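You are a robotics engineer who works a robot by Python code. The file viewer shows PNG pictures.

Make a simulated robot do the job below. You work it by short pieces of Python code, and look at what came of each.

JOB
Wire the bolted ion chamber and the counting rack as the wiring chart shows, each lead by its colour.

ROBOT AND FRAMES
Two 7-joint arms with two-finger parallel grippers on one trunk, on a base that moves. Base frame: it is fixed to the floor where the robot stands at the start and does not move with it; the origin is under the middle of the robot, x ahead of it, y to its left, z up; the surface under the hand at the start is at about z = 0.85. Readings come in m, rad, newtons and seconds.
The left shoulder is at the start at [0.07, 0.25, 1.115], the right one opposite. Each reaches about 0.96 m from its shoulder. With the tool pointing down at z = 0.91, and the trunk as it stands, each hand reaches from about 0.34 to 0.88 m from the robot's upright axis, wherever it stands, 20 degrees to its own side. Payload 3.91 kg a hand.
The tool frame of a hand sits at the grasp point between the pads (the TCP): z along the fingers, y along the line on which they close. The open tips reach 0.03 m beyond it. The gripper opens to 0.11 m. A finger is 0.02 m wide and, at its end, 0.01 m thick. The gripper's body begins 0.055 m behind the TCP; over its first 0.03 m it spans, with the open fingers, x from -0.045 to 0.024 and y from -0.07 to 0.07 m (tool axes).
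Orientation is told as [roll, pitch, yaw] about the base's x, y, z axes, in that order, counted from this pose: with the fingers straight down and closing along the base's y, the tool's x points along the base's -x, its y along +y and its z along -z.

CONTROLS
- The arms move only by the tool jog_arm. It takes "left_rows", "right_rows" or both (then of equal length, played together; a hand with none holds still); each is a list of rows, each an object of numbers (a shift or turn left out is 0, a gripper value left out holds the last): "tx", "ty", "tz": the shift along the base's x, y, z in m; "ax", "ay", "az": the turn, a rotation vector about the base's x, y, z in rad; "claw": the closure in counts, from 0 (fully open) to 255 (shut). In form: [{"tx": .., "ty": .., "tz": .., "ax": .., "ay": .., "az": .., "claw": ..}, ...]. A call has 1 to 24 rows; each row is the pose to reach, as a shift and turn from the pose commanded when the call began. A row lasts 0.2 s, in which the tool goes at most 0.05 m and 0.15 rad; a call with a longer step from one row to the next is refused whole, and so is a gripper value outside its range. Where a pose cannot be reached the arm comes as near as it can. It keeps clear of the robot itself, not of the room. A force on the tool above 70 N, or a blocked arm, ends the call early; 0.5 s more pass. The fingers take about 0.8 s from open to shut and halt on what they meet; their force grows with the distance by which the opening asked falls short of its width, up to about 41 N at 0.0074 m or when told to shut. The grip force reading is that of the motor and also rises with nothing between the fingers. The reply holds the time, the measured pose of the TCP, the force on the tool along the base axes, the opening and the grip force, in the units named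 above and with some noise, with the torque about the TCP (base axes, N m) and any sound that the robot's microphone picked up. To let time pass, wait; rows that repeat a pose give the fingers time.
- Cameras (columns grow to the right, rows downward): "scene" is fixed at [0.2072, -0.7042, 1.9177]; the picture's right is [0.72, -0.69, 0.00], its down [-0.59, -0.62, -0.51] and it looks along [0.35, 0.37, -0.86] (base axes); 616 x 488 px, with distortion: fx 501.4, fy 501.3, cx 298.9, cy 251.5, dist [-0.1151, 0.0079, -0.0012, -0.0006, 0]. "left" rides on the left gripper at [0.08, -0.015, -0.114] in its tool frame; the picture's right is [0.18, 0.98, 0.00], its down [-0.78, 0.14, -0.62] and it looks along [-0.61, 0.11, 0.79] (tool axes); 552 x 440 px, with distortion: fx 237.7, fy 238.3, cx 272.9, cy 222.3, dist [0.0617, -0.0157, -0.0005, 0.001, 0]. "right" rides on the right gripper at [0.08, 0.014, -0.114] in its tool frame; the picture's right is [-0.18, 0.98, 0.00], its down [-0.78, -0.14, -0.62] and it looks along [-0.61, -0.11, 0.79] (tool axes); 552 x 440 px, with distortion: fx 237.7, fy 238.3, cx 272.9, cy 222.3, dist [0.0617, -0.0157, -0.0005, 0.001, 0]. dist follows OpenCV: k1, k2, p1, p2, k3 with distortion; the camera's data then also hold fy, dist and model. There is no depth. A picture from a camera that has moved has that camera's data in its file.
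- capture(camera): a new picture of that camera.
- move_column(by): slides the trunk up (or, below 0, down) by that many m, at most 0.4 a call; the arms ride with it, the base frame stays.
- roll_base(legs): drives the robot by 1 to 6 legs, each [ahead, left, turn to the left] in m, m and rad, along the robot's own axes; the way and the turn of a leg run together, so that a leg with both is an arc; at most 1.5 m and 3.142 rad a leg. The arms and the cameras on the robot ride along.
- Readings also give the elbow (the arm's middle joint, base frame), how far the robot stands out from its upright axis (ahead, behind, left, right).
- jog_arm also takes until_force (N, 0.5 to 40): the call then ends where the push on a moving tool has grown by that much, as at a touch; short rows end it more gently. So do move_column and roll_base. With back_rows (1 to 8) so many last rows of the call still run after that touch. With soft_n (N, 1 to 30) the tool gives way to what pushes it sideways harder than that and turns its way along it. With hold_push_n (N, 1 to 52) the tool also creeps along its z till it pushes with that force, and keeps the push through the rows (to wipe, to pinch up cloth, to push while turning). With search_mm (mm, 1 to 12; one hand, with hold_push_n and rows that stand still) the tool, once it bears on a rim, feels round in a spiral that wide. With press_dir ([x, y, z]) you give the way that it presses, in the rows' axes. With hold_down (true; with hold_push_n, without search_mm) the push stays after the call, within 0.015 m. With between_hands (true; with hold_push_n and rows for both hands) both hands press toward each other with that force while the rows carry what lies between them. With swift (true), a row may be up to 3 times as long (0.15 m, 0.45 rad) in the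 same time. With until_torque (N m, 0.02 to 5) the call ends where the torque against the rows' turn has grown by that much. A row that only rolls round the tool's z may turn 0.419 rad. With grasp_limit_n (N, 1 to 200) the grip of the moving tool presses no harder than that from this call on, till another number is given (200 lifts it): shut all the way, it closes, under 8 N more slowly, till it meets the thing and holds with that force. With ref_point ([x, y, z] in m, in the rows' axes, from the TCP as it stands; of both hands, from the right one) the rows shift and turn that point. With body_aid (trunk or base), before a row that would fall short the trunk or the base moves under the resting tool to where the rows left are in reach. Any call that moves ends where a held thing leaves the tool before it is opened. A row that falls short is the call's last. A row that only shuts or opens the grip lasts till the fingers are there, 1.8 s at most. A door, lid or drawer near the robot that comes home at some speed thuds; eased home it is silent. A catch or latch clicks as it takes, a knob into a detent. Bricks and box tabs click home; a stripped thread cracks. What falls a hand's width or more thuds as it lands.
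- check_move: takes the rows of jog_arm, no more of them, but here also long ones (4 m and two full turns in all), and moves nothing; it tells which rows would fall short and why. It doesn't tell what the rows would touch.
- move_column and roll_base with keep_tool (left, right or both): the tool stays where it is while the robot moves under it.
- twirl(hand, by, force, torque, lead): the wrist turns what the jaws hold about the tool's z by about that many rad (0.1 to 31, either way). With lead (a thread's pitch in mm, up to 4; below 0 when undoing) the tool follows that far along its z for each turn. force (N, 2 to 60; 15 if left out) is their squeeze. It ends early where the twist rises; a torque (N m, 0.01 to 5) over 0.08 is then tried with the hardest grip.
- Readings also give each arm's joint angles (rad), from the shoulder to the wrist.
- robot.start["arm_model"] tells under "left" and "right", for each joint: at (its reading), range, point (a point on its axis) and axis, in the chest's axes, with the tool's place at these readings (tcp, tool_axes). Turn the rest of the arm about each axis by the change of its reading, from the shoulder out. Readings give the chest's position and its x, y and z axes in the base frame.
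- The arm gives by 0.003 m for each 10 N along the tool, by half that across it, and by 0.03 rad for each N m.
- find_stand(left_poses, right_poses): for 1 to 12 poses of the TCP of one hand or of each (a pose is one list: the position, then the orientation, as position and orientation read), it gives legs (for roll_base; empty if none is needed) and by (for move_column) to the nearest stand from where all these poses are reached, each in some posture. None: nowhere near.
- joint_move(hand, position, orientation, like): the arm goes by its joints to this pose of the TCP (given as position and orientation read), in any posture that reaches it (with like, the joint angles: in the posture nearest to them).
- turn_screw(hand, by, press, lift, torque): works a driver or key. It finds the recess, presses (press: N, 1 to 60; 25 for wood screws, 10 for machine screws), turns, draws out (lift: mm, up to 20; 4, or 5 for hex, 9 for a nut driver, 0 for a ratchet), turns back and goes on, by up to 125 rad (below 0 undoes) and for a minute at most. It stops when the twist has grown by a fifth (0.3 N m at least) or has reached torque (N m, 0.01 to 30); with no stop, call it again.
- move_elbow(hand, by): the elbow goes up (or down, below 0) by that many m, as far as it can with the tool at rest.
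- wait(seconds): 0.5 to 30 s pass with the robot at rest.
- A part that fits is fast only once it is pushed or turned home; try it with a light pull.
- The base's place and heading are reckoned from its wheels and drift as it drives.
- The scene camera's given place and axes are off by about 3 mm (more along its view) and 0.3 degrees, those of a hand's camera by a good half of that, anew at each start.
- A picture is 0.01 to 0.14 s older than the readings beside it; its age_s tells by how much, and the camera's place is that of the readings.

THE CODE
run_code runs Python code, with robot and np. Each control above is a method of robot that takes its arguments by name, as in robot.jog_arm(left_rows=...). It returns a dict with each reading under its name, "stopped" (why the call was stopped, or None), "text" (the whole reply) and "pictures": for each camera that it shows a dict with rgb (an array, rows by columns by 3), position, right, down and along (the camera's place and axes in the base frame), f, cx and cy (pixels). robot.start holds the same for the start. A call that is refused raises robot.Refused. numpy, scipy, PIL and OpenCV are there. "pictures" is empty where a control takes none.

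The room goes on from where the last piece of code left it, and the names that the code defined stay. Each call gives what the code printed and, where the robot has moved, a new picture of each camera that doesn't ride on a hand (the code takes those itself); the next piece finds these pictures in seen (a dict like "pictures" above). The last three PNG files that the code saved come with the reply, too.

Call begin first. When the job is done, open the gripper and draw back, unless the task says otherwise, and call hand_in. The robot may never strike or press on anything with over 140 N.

Request:
begin()

```text
The code runs in /workdir/runs/start0.
time_s: 0.0
left_position: [0.5008, -0.0256, 1.2678]
left_orientation: [0.0, -0.001, 0.0]
left_ft_force: [-0.3, 0.3, 0.4]
left_wrist_torque: [-0.05, -0.01, 0.01]
left_width: 0.1096
left_finger_force: 0.0
left_joint angles: [2.023, 0.176, -1.241, 1.414, -1.155, 2.011, -1.735]
left_elbow: [0.4257, 0.3028, 1.2931]
right_position: [0.366, -0.5448, 1.2362]
right_orientation: [-0.001, 0.003, 0.0]
right_ft_force: [0.0, 0.4, 0.0]
right_wrist_torque: [0.0, 0.04, 0.0]
right_width: 0.11
right_finger_force: 0.0
right_joint angles: [0.326, 1.932, 0.225, 1.777, -1.073, 2.014, -2.841]
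right_elbow: [0.0411, -0.6237, 1.2589]
trunk travel left (down, up): [-0.55, 0.39]
robot x, y, heading: [0.0021, -0.0038, 0.002]
stands out: [0.546, 0.29, 0.377, 0.702]
chest position: [0.0041, -0.0024, 1.1152]
chest axes: [[1.0, 0.0, -0.0029], [0.0, 1.0, 0.0019], [0.0029, -0.0019, 1.0]]
at 0 s; pictures: scene
```

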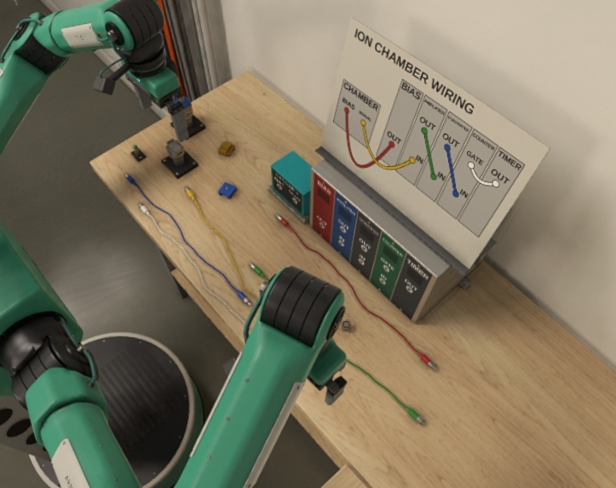

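```python
from PIL import Image
import cv2, json
print({k:(v if k not in('pictures','text') else '..') for k,v in robot.start.items()})
def save(im,name,s=1):
    im=np.asarray(im)
    if s!=1: im=cv2.resize(im,None,fx=s,fy=s,interpolation=cv2.INTER_CUBIC)
    Image.fromarray(im).save(name)
P={}
for c in ['scene','left','right']:
    r=robot.capture(camera=c); P[c]=r['pictures'][c]
    print({k:v for k,v in P[c].items() if k!='rgb'})
    save(P[c]['rgb'],c+'.png',2)
```

```text
{'stopped': None, 'text': '..', 'time_s': 0.0, 'left_position': [0.5008, -0.0256, 1.2678], 'left_orientation': [0.0, -0.001, 0.0], 'left_ft_force': [-0.3, 0.3, 0.4], 'left_wrist_torque': [-0.05, -0.01, 0.01], 'left_width': 0.1096, 'left_finger_force': 0.0, 'left_joint angles': [2.023, 0.176, -1.241, 1.414, -1.155, 2.011, -1.735], 'left_elbow': [0.4257, 0.3028, 1.2931], 'right_position': [0.366, -0.5448, 1.2362], 'right_orientation': [-0.001, 0.003, 0.0], 'right_ft_force': [0.0, 0.4, 0.0], 'right_wrist_torque': [0.0, 0.04, 0.0], 'right_width': 0.11, 'right_finger_force': 0.0, 'right_joint angles': [0.326, 1.932, 0.225, 1.777, -1.073, 2.014, -2.841], 'right_elbow': [0.0411, -0.6237, 1.2589], 'trunk travel left (down, up)': [-0.55, 0.39], 'robot x, y, heading': [0.0021, -0.0038, 0.002], 'stands out': [0.546, 0.29, 0.377, 0.702], 'chest position': [0.0041, -0.0024, 1.1152], 'chest axes': [[1.0, 0.0, -0.0029], [0.0, 1.0, 0.0019], [0.0029, -0.0019, 1.0]], 'pictures': '..', 'arm_model': {'left': {'at': [2.02196, 0.17575, -1.2411, 1.41319, -1.15576, 2.00975, -1.73468], 'range': [[-1.15192, 2.96706], [-0.40143, 2.56563], [-2.56563, 2.56563], [0.03491, 2.51327], [-2.86234, 2.86234], [-2.00713, 2.00713], [-3.00197, 3.00197]], 'point': [[0.0668, 0.1765, 0.0002], [0.0668, 0.2521, 0.0], [0.1729, 0.2732, 0.0518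], [0.4208, 0.3038, 0.18], [0.4555, 0.2046, 0.2381], [0.4921, -0.0198, 0.3459], [0.4924, -0.0199, 0.2909]], 'axis': [[0.0, -1.0, 0.0019], [-0.4387, 0.0017, 0.8987], [-0.8848, -0.1757, -0.4316], [0.4659, -0.3203, -0.8248], [-0.1455, 0.8917, -0.4285], [0.9866, 0.1634, 0.005], [-0.0056, 0.003, 1.0]], 'slides': [False, False, False, False, False, False, False], 'tcp': [0.4932, -0.0203, 0.1559], 'tool_axes': [[-1.0, -0.0002, -0.0056], [-0.0002, 1.0, -0.003], [0.0056, -0.003, -1.0]]}, 'right': {'at': [0.32638, 1.93278, 0.22445, 1.77675, -1.07303, 2.01446, -2.84105], 'range': [[-1.15192, 2.96706], [-0.40143, 2.56563], [-2.56563, 2.56563], [0.03491, 2.51327], [-2.86234, 2.86234], [-2.00713, 2.00713], [-3.00197, 3.00197]], 'point': [[0.0668, -0.1723, 0.0009], [0.0668, -0.2479, 0.001], [0.053, -0.36, 0.0414], [0.038, -0.6201, 0.146], [0.1412, -0.6062, 0.2059], [0.3577, -0.5385, 0.3146], [0.358, -0.5386, 0.2596]], 'axis': [[0.0, -1.0, 0.0019], [-0.9463, -0.0006, -0.3234], [-0.1145, -0.9346, 0.3369], [-0.5055, 0.3467, 0.7901], [0.8606, 0.2692, 0.4324], [-0.2965, 0.955, -0.0045], [0.0047, -0.0032, -1.0]], 'slides': [False, False, False, False, False, False, False], 'tcp': [0.3586, -0.5391, 0.1246], 'tool_axes': [[-1.0, -0.0005, -0.0047], [-0.0005, 1.0, -0.0032], [0.0047, -0.0032, -1.0]]}}}
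{'position': array([ 0.2072, -0.7042,  1.9177]), 'right': array([ 0.7216, -0.6923,  0.    ]), 'down': array([-0.595 , -0.6202, -0.5111]), 'along': array([ 0.3538,  0.3688, -0.8595]), 'f': 501.4, 'cx': 298.9, 'cy': 251.5, 'fy': 501.3, 'dist': array([-0.1151,  0.0079, -0.0012, -0.0006,  0.    ]), 'model': 'radial', 'age_s': 0.085}
{'position': array([ 0.4213, -0.0402,  1.3808]), 'right': array([-0.1783,  0.984 ,  0.0016]), 'down': array([0.7753, 0.1395, 0.616 ]), 'along': array([ 0.606 ,  0.1111, -0.7878]), 'f': 237.7, 'cx': 272.9, 'cy': 222.3, 'fy': 238.3, 'dist': array([ 0.0617, -0.0157, -0.0005,  0.001 ,  0.    ]), 'model': 'radial', 'age_s': 0.083}
{'position': array([ 0.287 , -0.5285,  1.3485]), 'right': array([1.784e-01, 9.840e-01, 4.000e-04]), 'down': array([ 0.7767, -0.1411,  0.6139]), 'along': array([ 0.6041, -0.1093, -0.7894]), 'f': 237.7, 'cx': 272.9, 'cy': 222.3, 'fy': 238.3, 'dist': array([ 0.0617, -0.0157, -0.0005,  0.001 ,  0.    ]), 'model': 'radial', 'age_s': 0.092}
at 0 s; pictures: scene.png, left.png, right.png
```

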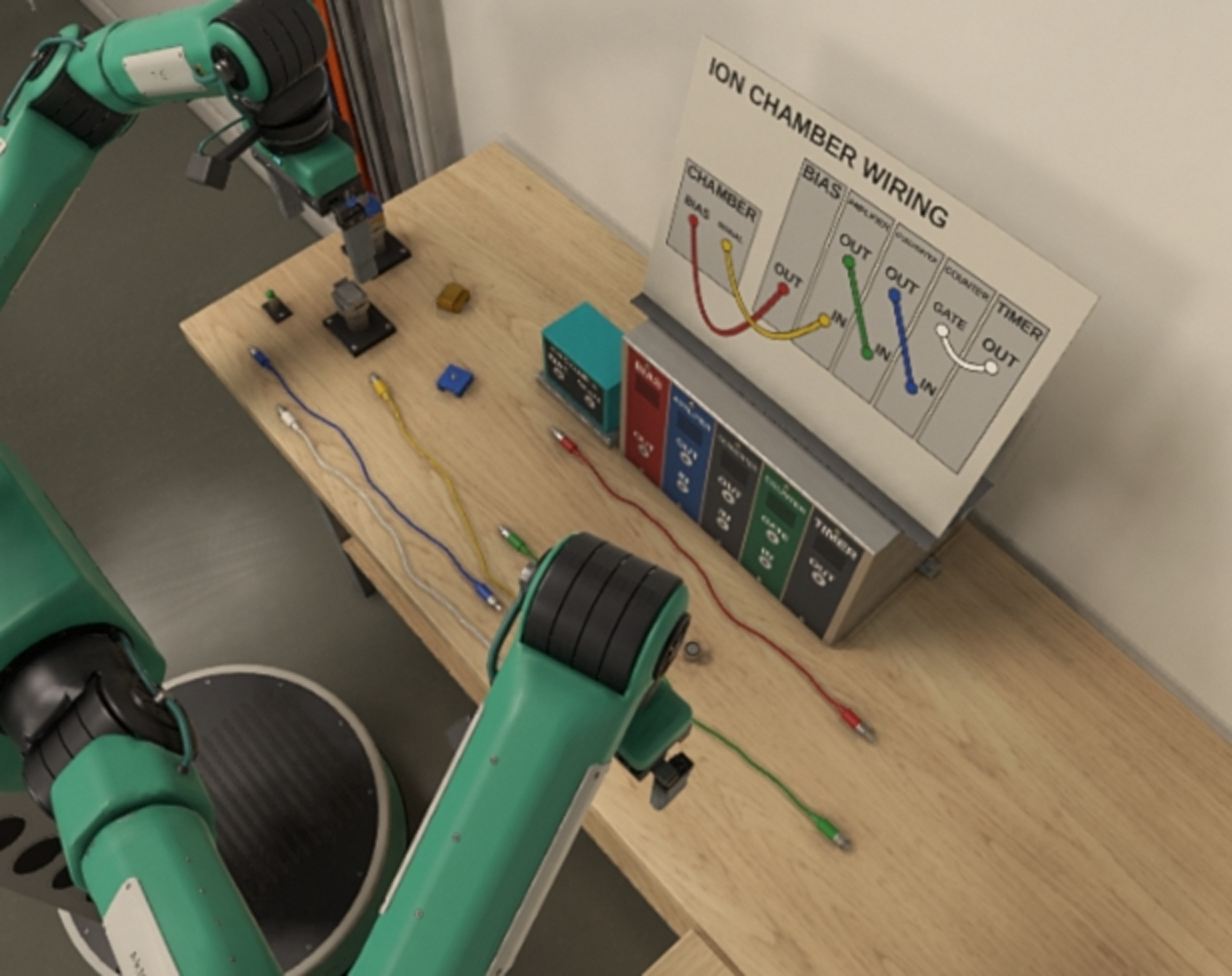

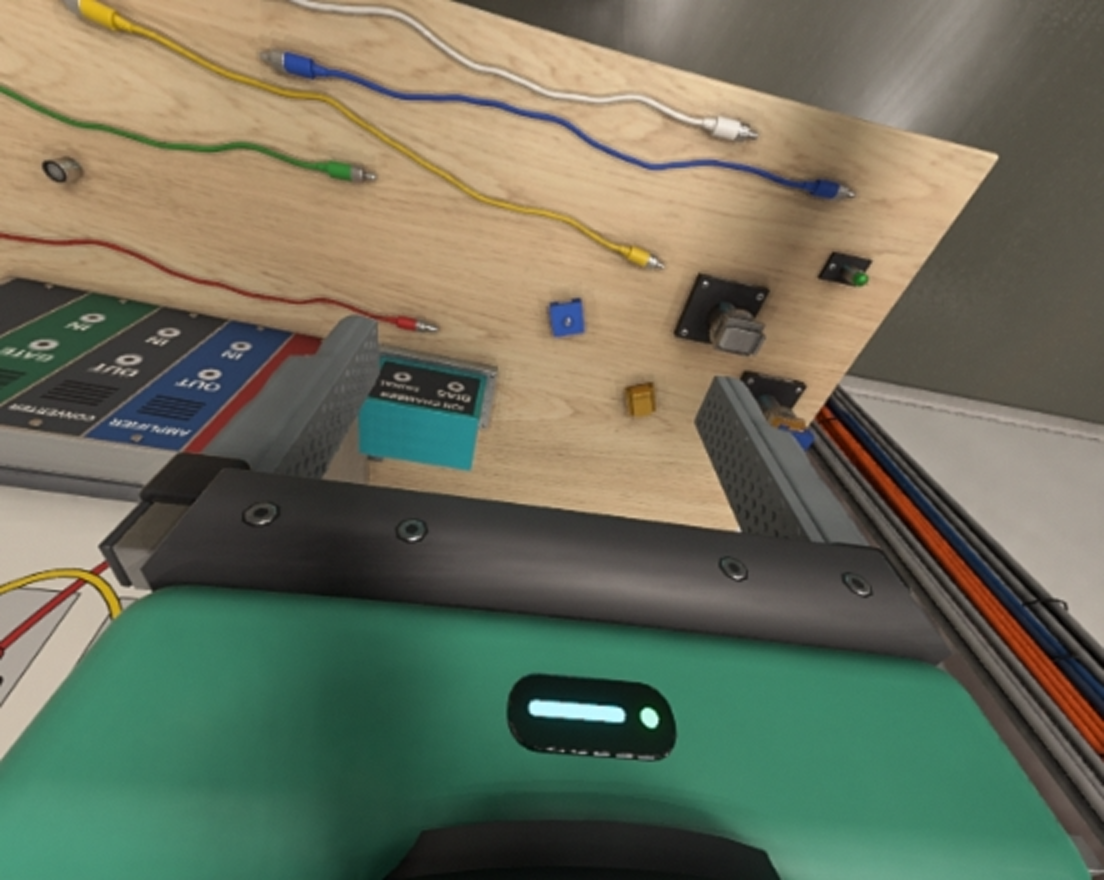

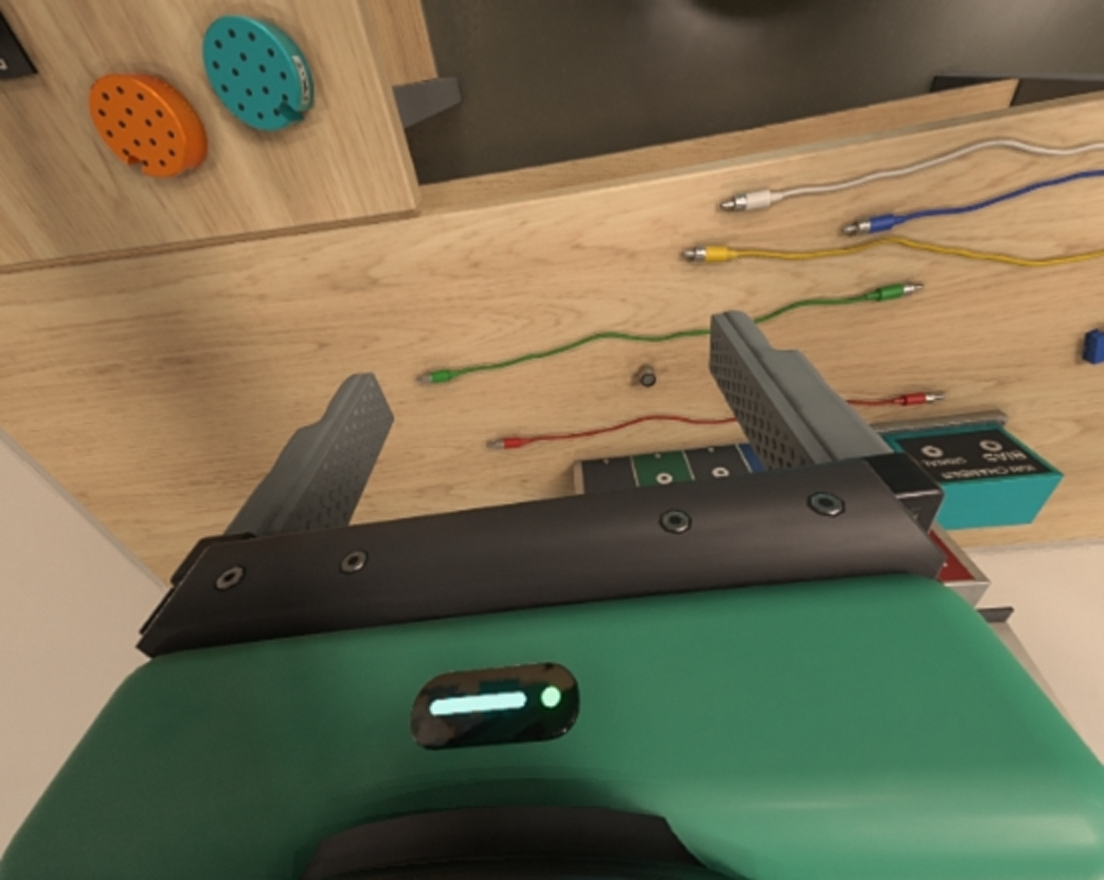

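```python
from scipy.spatial.transform import Rotation as Rot
def K_(p): return np.array([[p['f'],0,p['cx']],[0,p['fy'],p['cy']],[0,0,1.]])
def Rc(p): return np.array([p['right'],p['down'],p['along']]).T
def ray(p,u,v):
    n=cv2.undistortPoints(np.array([[[u,v]]],float),K_(p),np.array(p['dist'],float))[0,0]
    d=Rc(p)@np.array([n[0],n[1],1.]); return np.array(p['position'],float),d/np.linalg.norm(d)
def onz(p,u,v,z):
    o,d=ray(p,u,v); return o+d*(z-o[2])/d[2]
def onplane(p,u,v,p0,n):
    o,d=ray(p,u,v); return o+d*((np.array(p0)-o)@n)/(d@n)
def proj(p,X):
    X=np.atleast_2d(np.array(X,float)); Y=(X-p['position'])@Rc(p)
    uv,_=cv2.projectPoints(Y,np.zeros(3),np.zeros(3),K_(p),np.array(p['dist'],float)); return uv[:,0]
def tri(obs):
    A=np.zeros((3,3));b=np.zeros(3)
    for p,u,v in obs:
        o,d=ray(p,u,v);M=np.eye(3)-np.outer(d,d);A+=M;b+=M@o
    X=np.linalg.solve(A,b)
    return X,[np.round(proj(p,X)[0]-[u,v],1).tolist() for p,u,v in obs]
def crop(p,u0,v0,u1,v1,name,s=4,grid=True):
    im=p['rgb'] if isinstance(p,dict) else p
    u0=max(0,int(u0));v0=max(0,int(v0));u1=min(im.shape[1],int(u1));v1=min(im.shape[0],int(v1))
    c=cv2.resize(np.ascontiguousarray(im[v0:v1,u0:u1]),None,fx=s,fy=s,interpolation=cv2.INTER_CUBIC)
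    if grid:
        st=10 if s>=5 else 20
        for u in range((u0//st+1)*st,u1,st):
            x=int((u-u0+.5)*s); cv2.line(c,(x,0),(x,8),(255,0,255),1); cv2.putText(c,str(u),(x-12,20),0,.38,(255,0,255),1)
        for v in range((v0//st+1)*st,v1,st):
            y=int((v-v0+.5)*s); cv2.line(c,(0,y),(8,y),(255,0,255),1); cv2.putText(c,str(v),(10,y+4),0,.38,(255,0,255),1)
    if name: Image.fromarray(c).save(name)
    return c
np.set_printoptions(precision=4,suppress=True,linewidth=160)
S=P['scene']
for n,(u,v) in dict(rackFL=(622,455),rackFR=(828,645),rackBR=(920,572),chFL=(537,380),chFR=(610,445),redL=(565,440),redR=(855,722),grL=(517,543),grR=(830,832),yelL=(380,387),bluL=(260,358),bluR=(486,595),whL=(288,419),cap=(693,652),tabFL=(181,325),tabBL=(497,142),tabF=(690,930)).items():
    print(n,onz(S,u/2,v/2,0.85))
crop(S,320,10,560,280,'a.png',5)
crop(S,260,140,460,330,'b.png',6)
```

```text
rackFL [ 0.7183 -0.216   0.85  ]
rackFR [ 0.7063 -0.5672  0.85  ]
rackBR [ 0.8599 -0.5849  0.85  ]
chFL [ 0.7206 -0.0515  0.85  ]
chFR [ 0.718  -0.1944  0.85  ]
redL [ 0.6816 -0.1487  0.85  ]
redR [ 0.6568 -0.6481  0.85  ]
grL [ 0.5371 -0.219   0.85  ]
grR [ 0.5439 -0.707   0.85  ]
yelL [0.5613 0.0863 0.85  ]
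bluL [0.4717 0.2436 0.85  ]
bluR [ 0.4644 -0.2459  0.85  ]
whL [0.4409 0.1298 0.85  ]
cap [ 0.588  -0.4643  0.85  ]
tabFL [0.4228 0.3763 0.85  ]
tabBL [0.9971 0.3531 0.85  ]
tabF [ 0.3671 -0.6719  0.85  ]
at 0 s; pictures: a.png, b.png
```

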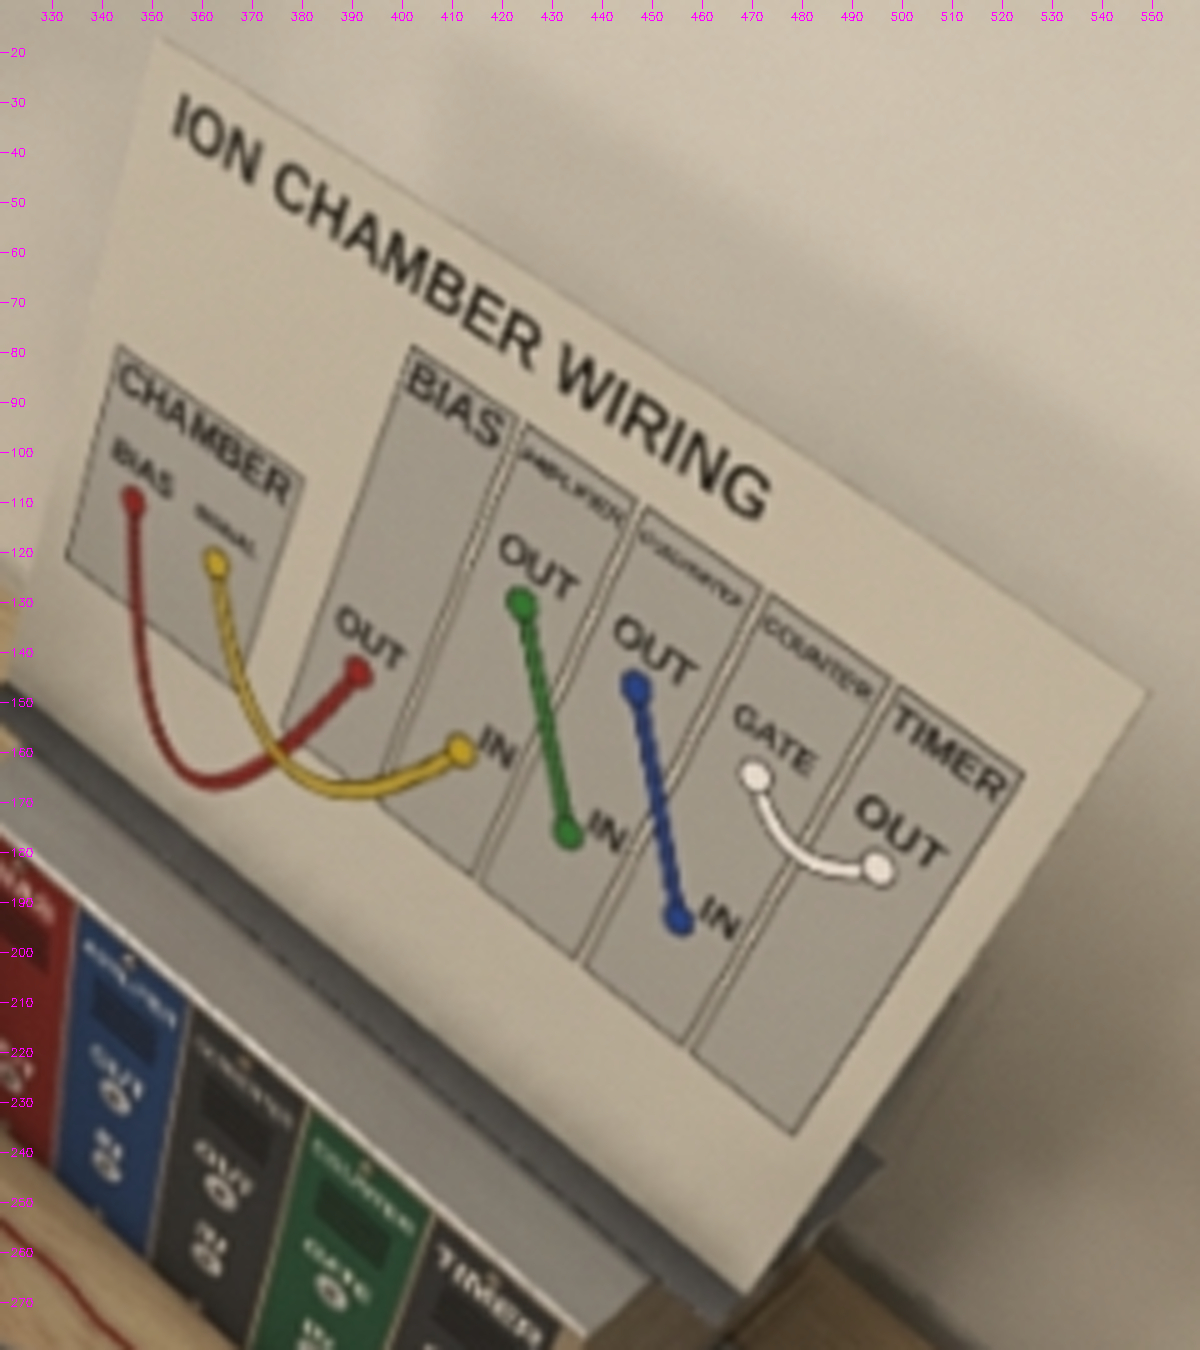

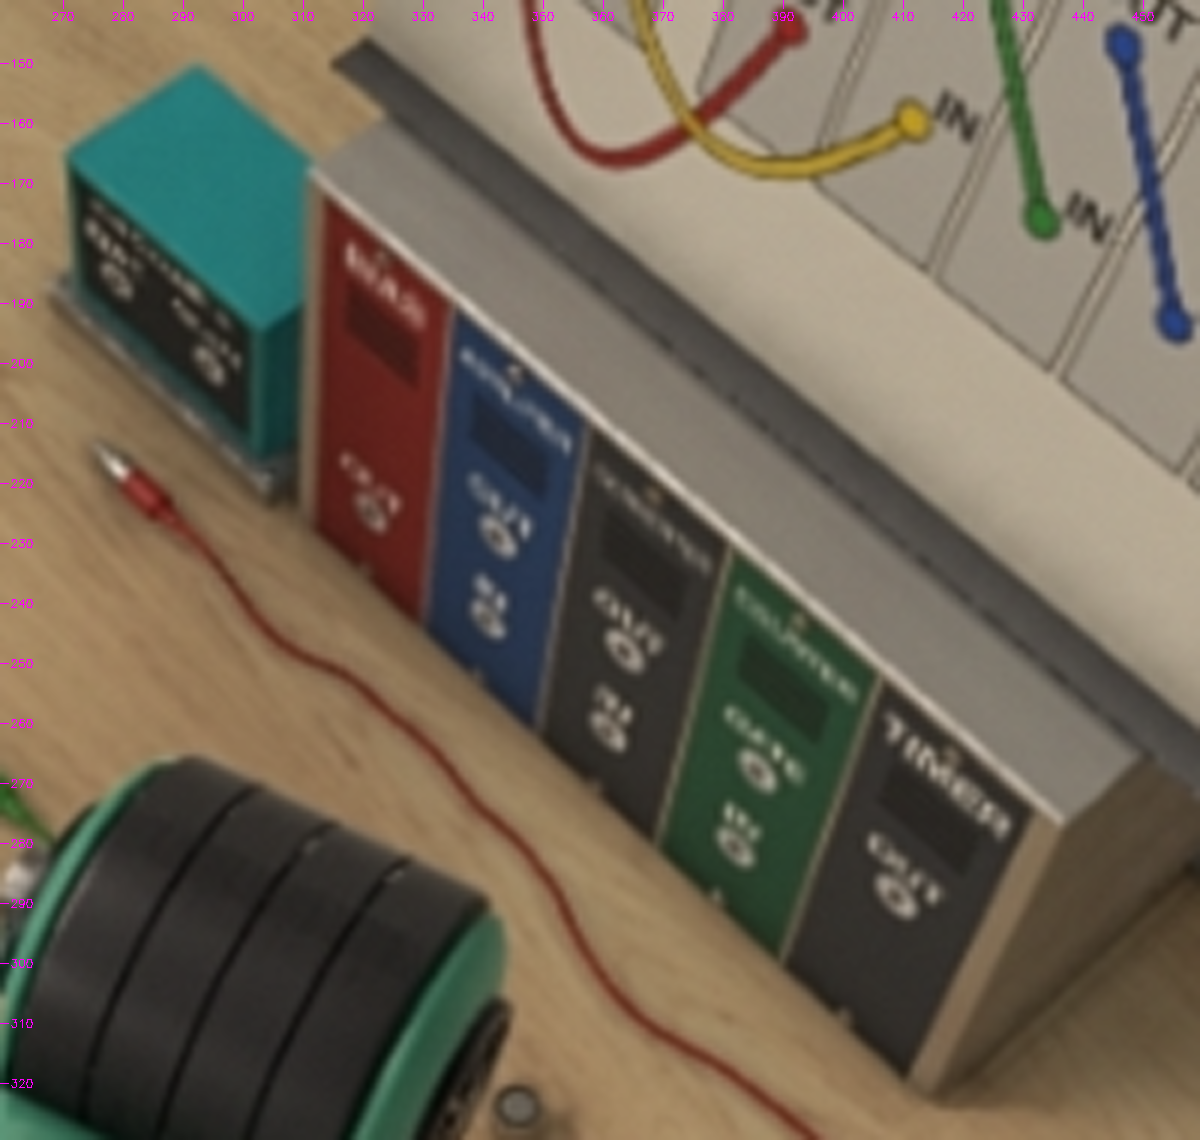

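```python
import time
R0=np.diag([-1.,1,-1])
def Rof(o): return Rot.from_euler('xyz',o).as_matrix()@R0
def oof(R): return Rot.from_matrix(R@R0.T).as_euler('xyz')
def Rty(tilt,yaw,roll=0): return Rof([np.radians(roll),-np.radians(tilt),np.radians(yaw)])
ST=dict(robot.start)
def upd(r):
    for k,v in r.items():
        if k not in('pictures',): ST[k]=v
    return r
def pose(h): return np.array(ST[h+'_position'],float),Rof(ST[h+'_orientation'])
def show(h=None):
    for hh in ([h] if h else ['left','right']):
        print(hh,'p',np.array(ST[hh+'_position']),'o',np.degrees(ST[hh+'_orientation']).round(1),'F',ST[hh+'_ft_force'],'T',ST[hh+'_wrist_torque'],'w',ST[hh+'_width'],'gf',ST[hh+'_finger_force'],'\n    q',ST[hh+'_joint angles'],'elb',ST[hh+'_elbow'])
def row(d,rv=(0,0,0),claw=None):
    r=dict(tx=float(d[0]),ty=float(d[1]),tz=float(d[2]),ax=float(rv[0]),ay=float(rv[1]),az=float(rv[2]))
    if claw is not None: r['claw']=float(claw)
    return r
def delta(h,p,R):
    p0,R1=pose(h)
    d=np.zeros(3) if p is None else np.array(p,float)-p0
    rv=np.zeros(3) if R is None else Rot.from_matrix(R@R1.T).as_rotvec()
    return d,rv
def jog(**kw):
    r=upd(robot.jog_arm(**kw))
    if r['stopped']: print('STOPPED:',r['stopped'])
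    return r
def extra(r):
    keys=[k for k in r if k not in robot.start]
    return {k:r[k] for k in keys}
def go(step=0.03,rstep=0.12,claw={},**tg):
    # tg: left=(p,R), right=(p,R); straight line moves
    D={h:delta(h,*t) for h,t in tg.items()}
    n=max(1,int(np.ceil(max(max(np.linalg.norm(d)/step,np.linalg.norm(rv)/rstep) for d,rv in D.values()))))
    done=0
    while done<n:
        m=min(24,n-done)
        kw={h+'_rows':[row(d*(i+1)/n,rv*(i+1)/n,claw.get(h)) for i in range(m)] for h,(d,rv) in D.items()}
        r=jog(**kw); done+=m
        if r['stopped']: break
    for h,t in tg.items():
        d,rv=delta(h,*t)
        if np.linalg.norm(d)>0.004 or np.linalg.norm(rv)>0.03: print('SHORT',h,d,rv,r['text'][-400:])
    return r
def chk(**tg):
    D={h:delta(h,*t) for h,t in tg.items()}
    r=robot.check_move(**{h+'_rows':[row(d,rv)] for h,(d,rv) in D.items()})
    return r['text']
def cap(c):
    r=robot.capture(camera=c); upd(r); p=dict(r['pictures'][c])
    if c!='scene': p['tcp'],p['R']=pose(c); p['hand']=c
    return p
print(chk(right=([0.36,-0.55,1.24],Rty(40,-80))))
print(robot.capture(camera='right')['text'])
```

```text
every row is in reach
taken
at 0 s; pictures: scene
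```

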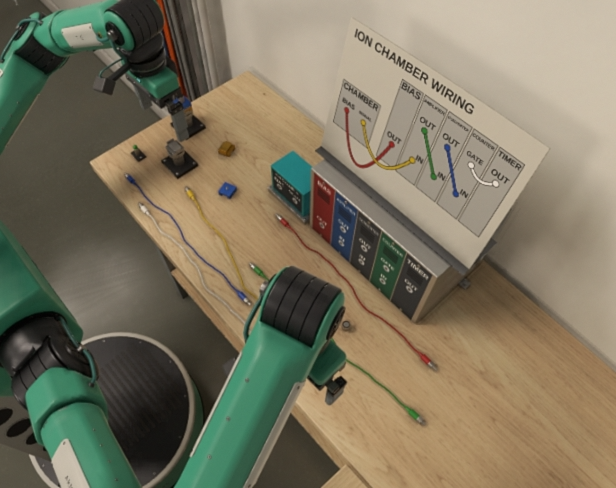

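```python
r=go(right=([0.36,-0.60,1.24],Rty(25,-110)))
print(r['text']); show()
p=cap('right'); save(p['rgb'][::-1,::-1],'a.png',2)
```

```text
time_s: 4.5
left_position: [0.5007, -0.0256, 1.268]
left_orientation: [0.002, 0.0, 0.0]
left_ft_force: [0.3, 0.7, 0.9]
left_wrist_torque: [0.0, 0.01, 0.01]
left_width: 0.1096
left_finger_force: 0.0
left_joint angles: [2.021, 0.175, -1.241, 1.412, -1.155, 2.011, -1.735]
left_elbow: [0.4257, 0.3028, 1.2931]
right_position: [0.358, -0.5978, 1.2399]
right_orientation: [0.002, -0.443, -1.92]
right_ft_force: [-0.6, -0.6, -0.4]
right_wrist_torque: [0.03, -0.03, -0.01]
right_width: 0.11
right_finger_force: 0.0
right_joint angles: [0.265, 2.405, -0.161, 1.803, -1.162, 1.717, -1.21]
right_elbow: [0.0127, -0.5192, 1.4044]
right joints allow a turn about the tool's z of: [4.189, -1.745]
trunk travel left (down, up): [-0.55, 0.39]
robot x, y, heading: [0.0021, -0.0038, 0.002]
stands out: [0.546, 0.29, 0.377, 0.64]
chest position: [0.0041, -0.0021, 1.1157]
chest axes: [[1.0, 0.0, -0.0028], [0.0, 1.0, 0.0016], [0.0028, -0.0016, 1.0]]
left p [ 0.5007 -0.0256  1.268 ] o [0.1 0.  0. ] F [0.3, 0.7, 0.9] T [0.0, 0.01, 0.01] w 0.1096 gf 0.0 
    q [2.021, 0.175, -1.241, 1.412, -1.155, 2.011, -1.735] elb [0.4257, 0.3028, 1.2931]
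right p [ 0.358  -0.5978  1.2399] o [   0.1  -25.4 -110. ] F [-0.6, -0.6, -0.4] T [0.03, -0.03, -0.01] w 0.11 gf 0.0 
    q [0.265, 2.405, -0.161, 1.803, -1.162, 1.717, -1.21] elb [0.0127, -0.5192, 1.4044]
at 5 s; pictures: scene, a.png
```

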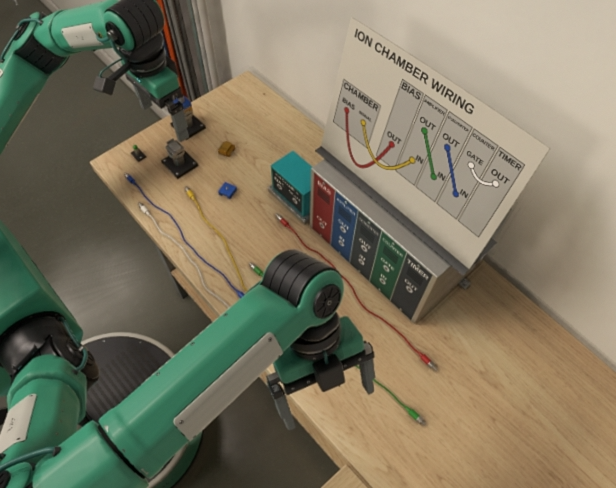

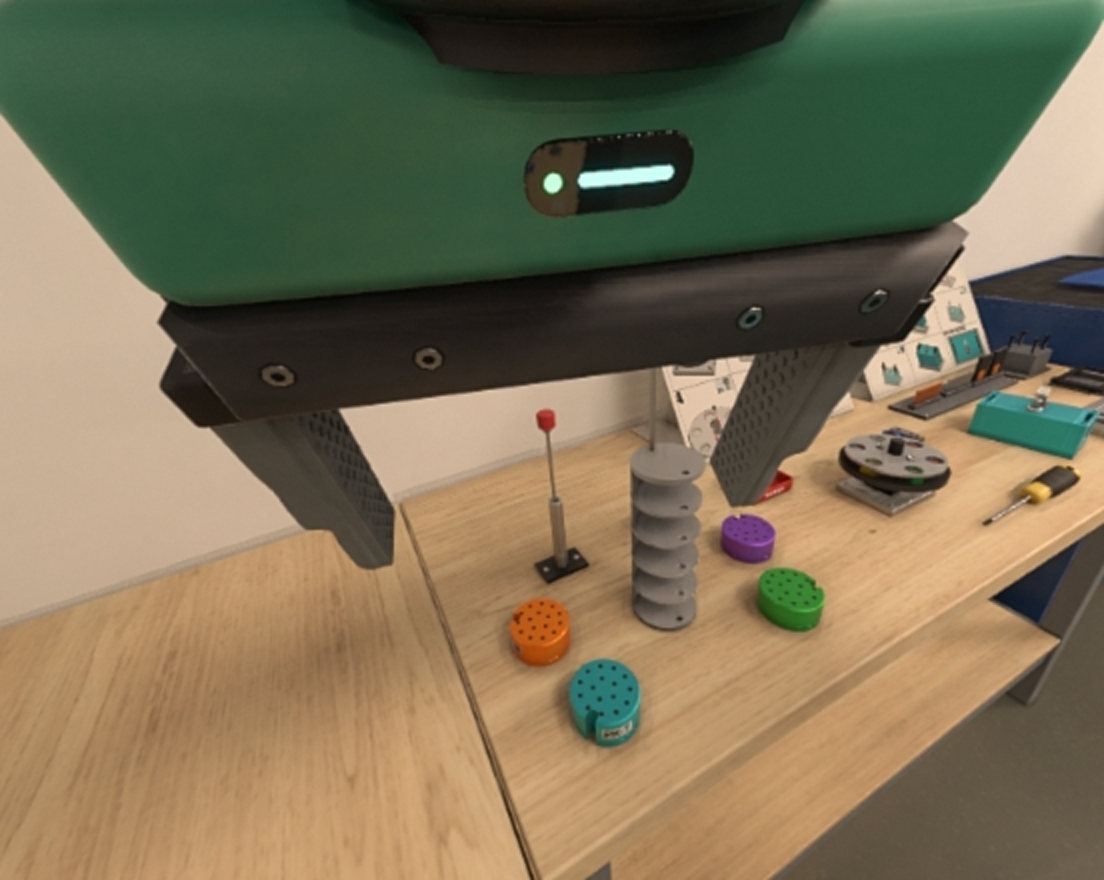

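```python
for z in (0.85,0.9):
  for n,(u,v) in dict(shelf=(665,610),rod=(560,566),corner=(535,876),orange=(540,645)).items():
    print(z,n,onz(p,551-u/2,439-v/2,z))
print(tri([(p,551-535/2,439-876/2),(P['right'],417/2,207/2)]))
def ortho(p,x0,x1,y0,y1,z=0.855,res=0.001,name=None,grid=0.05):
    xs=np.arange(x1,x0,-res); ys=np.arange(y1,y0,-res)
    X,Y=np.meshgrid(xs,ys,indexing='ij')
    W=np.stack([X,Y,np.full_like(X,z)],-1).reshape(-1,3)
    C=(W-p['position'])@Rc(p); x=C[:,0]/C[:,2]; y=C[:,1]/C[:,2]; r2=x*x+y*y
    k1,k2,p1,p2,k3=p['dist']; s=1+k1*r2+k2*r2*r2
    u=p['f']*(x*s+2*p1*x*y+p2*(r2+2*x*x))+p['cx']; v=p['fy']*(y*s+p1*(r2+2*y*y)+2*p2*x*y)+p['cy']
    bad=(C[:,2]<0.01)|(r2>2.6); u[bad]=-10
    im=cv2.remap(p['rgb'],u.reshape(X.shape).astype(np.float32),v.reshape(X.shape).astype(np.float32),cv2.INTER_CUBIC)
    if grid:
        for gx in np.arange(np.ceil(x0/grid)*grid,x1,grid):
            j=int(round((x1-gx)/res)); cv2.line(im,(0,j),(10,j),(255,0,255),1); cv2.putText(im,'%.2f'%gx,(12,j+4),0,.38,(255,0,255),1)
            for gy in np.arange(np.ceil(y0/grid)*grid,y1,grid):
                i=int(round((y1-gy)/res)); cv2.circle(im,(i,j),1,(255,0,255),-1)
        for gy in np.arange(np.ceil(y0/grid)*grid,y1,grid):
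            i=int(round((y1-gy)/res)); cv2.line(im,(i,0),(i,10),(255,0,255),1); cv2.putText(im,'%.2f'%gy,(i-16,22),0,.38,(255,0,255),1)
    if name: Image.fromarray(im).save(name)
    return im
a=ortho(P['left'],0.35,0.85,-0.8,0.4);b=ortho(P['right'],0.35,0.85,-0.8,0.4)
save(np.vstack([a,b]),'a.png')
```

```text
0.85 shelf [ 0.1278 -0.8073  0.85  ]
0.85 rod [ 0.1965 -0.942   0.85  ]
0.85 corner [ 0.3719 -0.6708  0.85  ]
0.85 orange [ 0.2776 -0.8453  0.85  ]
0.9 shelf [ 0.1591 -0.7726  0.9   ]
0.9 rod [ 0.2203 -0.8928  0.9   ]
0.9 corner [ 0.3765 -0.651   0.9   ]
0.9 orange [ 0.2925 -0.8065  0.9   ]
(array([ 0.3701, -0.6717,  0.8414]), [[-1.3, -1.4], [-1.0, 0.9]])
at 5 s; pictures: a.png
```

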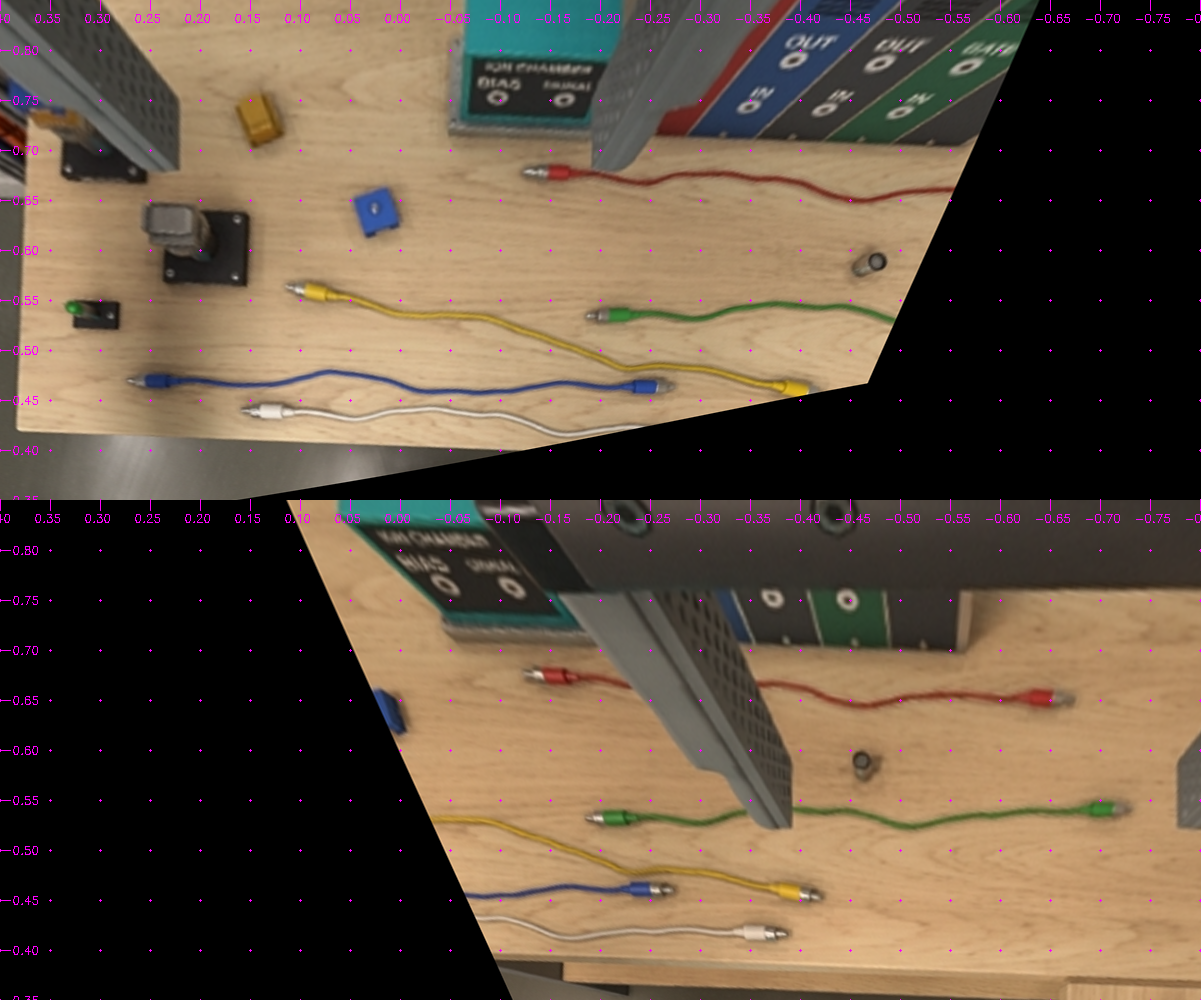

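```python
print(chk(left=([0.48,0.2,1.18],Rty(15,0))))
print(chk(right=([0.5,-0.45,1.12],Rty(30,0))))
r=go(left=([0.48,0.2,1.18],Rty(15,0)),right=([0.5,-0.45,1.12],Rty(30,0))); show()
V=[]
r=go(right=([0.60,-0.45,1.0],Rty(35,0))); robot.wait(seconds=0.5); V.append(cap('right')); show('right')
save(V[-1]['rgb'][::-1,::-1],'a.png',2)
```

```text
every row is in reach
every row is in reach
left p [0.4774 0.2028 1.1797] o [ -0.1 -15.   -0.2] F [0.4, 0.2, 0.7] T [0.04, 0.01, -0.01] w 0.1096 gf 0.1 
    q [2.129, 0.859, -1.506, 2.047, -1.265, 1.73, -1.923] elb [0.3039, 0.5398, 1.2634]
right p [ 0.5008 -0.4506  1.1209] o [  0.1 -29.6  -0.1] F [0.5, -0.3, -1.0] T [-0.04, -0.01, 0.02] w 0.11 gf 0.0 
    q [0.086, 1.944, 0.171, 2.079, -1.398, 1.162, -2.555] elb [0.0764, -0.6197, 1.2653]
right p [ 0.5988 -0.4485  0.9976] o [ -0.1 -35.2  -0.2] F [0.2, -0.1, 0.1] T [0.0, 0.01, 0.01] w 0.11 gf 0.1 
    q [-0.456, 2.059, 0.274, 1.962, -1.684, 0.709, -2.361] elb [0.1714, -0.6035, 1.2808]
at 12 s; pictures: scene, a.png
```

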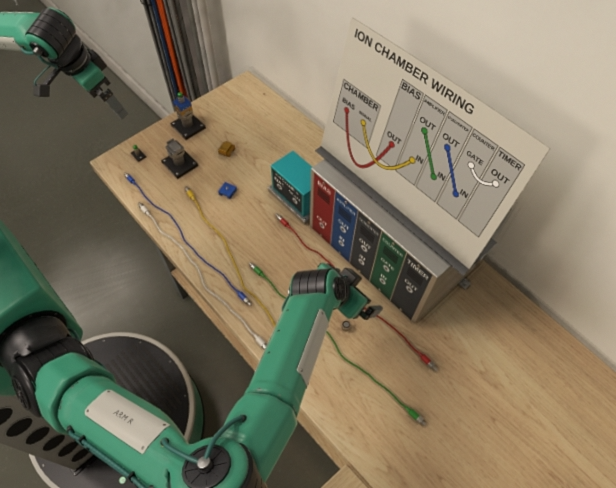

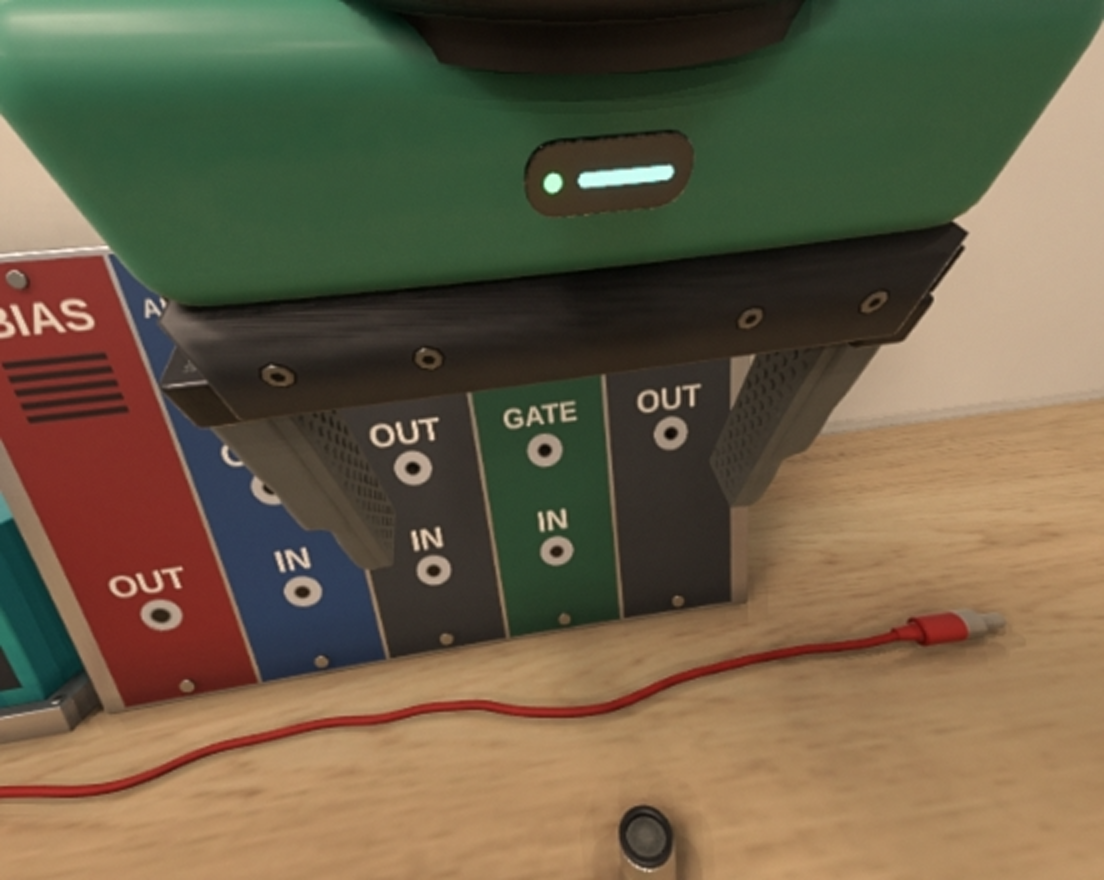

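```python
def capn(c,n=4):
    ps=[cap(c) for _ in range(n)]
    p=dict(ps[-1]); p['rgb']=np.mean([q['rgb'] for q in ps],0).round().astype(np.uint8)
    if c!='scene':
        p['position']=np.mean([q['position'] for q in ps],0)
        R=Rot.from_matrix([Rc(q) for q in ps]).mean().as_matrix(); p['right'],p['down'],p['along']=R.T
        p['tcp']=np.mean([q['tcp'] for q in ps],0); p['R']=Rot.from_matrix([q['R'] for q in ps]).mean().as_matrix()
        p['sd']=(np.std([q['tcp'] for q in ps],0),np.std([q['position'] for q in ps],0),np.std([oof(q['R']) for q in ps],0))
    return p
V=[capn('right')]; print(V[0]['sd'])
for pos,t,y in [([0.61,-0.50,0.97],35,25),([0.62,-0.38,0.96],25,-25),([0.62,-0.33,1.02],20,0),([0.63,-0.28,0.96],40,0),([0.63,-0.22,0.96],35,30),([0.64,-0.13,0.96],30,0),([0.63,-0.17,0.97],30,-25)]:
    r=go(right=(pos,Rty(t,y))); 
    if r['stopped']: break
    robot.wait(seconds=0.5); V.append(capn('right')); print(ST['right_elbow'],ST['chest position'])
ims=[v['rgb'][::-1,::-1] for v in V]
save(np.vstack([np.hstack(ims[0:2]),np.hstack(ims[2:4])]),'a.png'); save(np.vstack([np.hstack(ims[4:6]),np.hstack(ims[6:8])]),'b.png')
print(V[1]['R'].T@(V[1]['position']-V[1]['tcp']), V[1]['R'].T@Rc(V[1]))
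```

```text
(array([0., 0., 0.]), array([0., 0., 0.]), array([0., 0., 0.]))
SHORT right [ 0.0034 -0.0163 -0.0117] [ 0.0003 -0.0008  0.1503] w 3 (row 3: joint 7 at its end (1 is at the shoulder); short by 0.005 m and 0.035 rad)
right joints allow a turn about the tool's z of: [6.283, 0.0]
trunk travel left (down, up): [-0.55, 0.39]
robot x, y, heading: [0.0021, -0.0038, 0.002]
stands out: [0.65, 0.29, 0.61, 0.71]
chest position: [0.0038, -0.0006, 1.1173]
chest axes: [[1.0, -0.0001, -0.003], [0.0001, 1.0, 0.0005], [0.003, -0.0005, 1.0]]
[0.1532, -0.6327, 1.2067] [0.0038, -0.0006, 1.1173]
[0.2763, -0.5373, 1.3039] [0.0041, -0.0001, 1.1143]
[0.2641, -0.5405, 1.3136] [0.0042, 0.0, 1.1143]
[0.2965, -0.5269, 1.2925] [0.0054, -0.0003, 1.1144]
[0.3101, -0.5114, 1.3015] [0.0052, 0.0, 1.1139]
SHORT right [-0.0007  0.0051 -0.001 ] [ 0.0034  0.0074 -0.021 ] (row 5: joint 1, 2 at its end (1 is at the shoulder); short by 0.006 m and 0.035 rad)
right joints allow a turn about the tool's z of: [4.712, -1.222]
trunk travel left (down, up): [-0.55, 0.39]
robot x, y, heading: [0.0021, -0.0038, 0.002]
stands out: [0.665, 0.29, 0.611, 0.535]
chest position: [0.0032, -0.0004, 1.1157]
chest axes: [[1.0, 0.0, -0.0033], [0.0, 1.0, -0.0003], [0.0033, 0.0003, 1.0]]
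[0.3877, -0.4542, 1.2506] [0.0032, -0.0004, 1.1157]
SHORT right [0.003  0.0029 0.0002] [-0.0027 -0.0016 -0.0073] : [-1.147, 2.56, 1.098, 1.899, -1.841, 1.316, -1.365]
right_elbow: [0.3848, -0.4555, 1.2463]
right joints allow a turn about the tool's z of: [0.0, 0.0]
trunk travel left (down, up): [-0.55, 0.39]
robot x, y, heading: [0.0021, -0.0038, 0.002]
stands out: [0.675, 0.29, 0.61, 0.535]
chest position: [0.0038, 0.0013, 1.1146]
chest axes: [[1.0, 0.0, -0.0037], [0.0, 1.0, -0.0004], [0.0037, 0.0004, 1.0]]
[0.3848, -0.4555, 1.2463] [0.0038, 0.0013, 1.1146]
[ 0.0797  0.0147 -0.1111] [[-0.1766 -0.7765 -0.6049]
 [ 0.9843 -0.1396 -0.1083]
 [-0.0004 -0.6145  0.7889]]
at 26 s; pictures: scene, a.png, b.png
```

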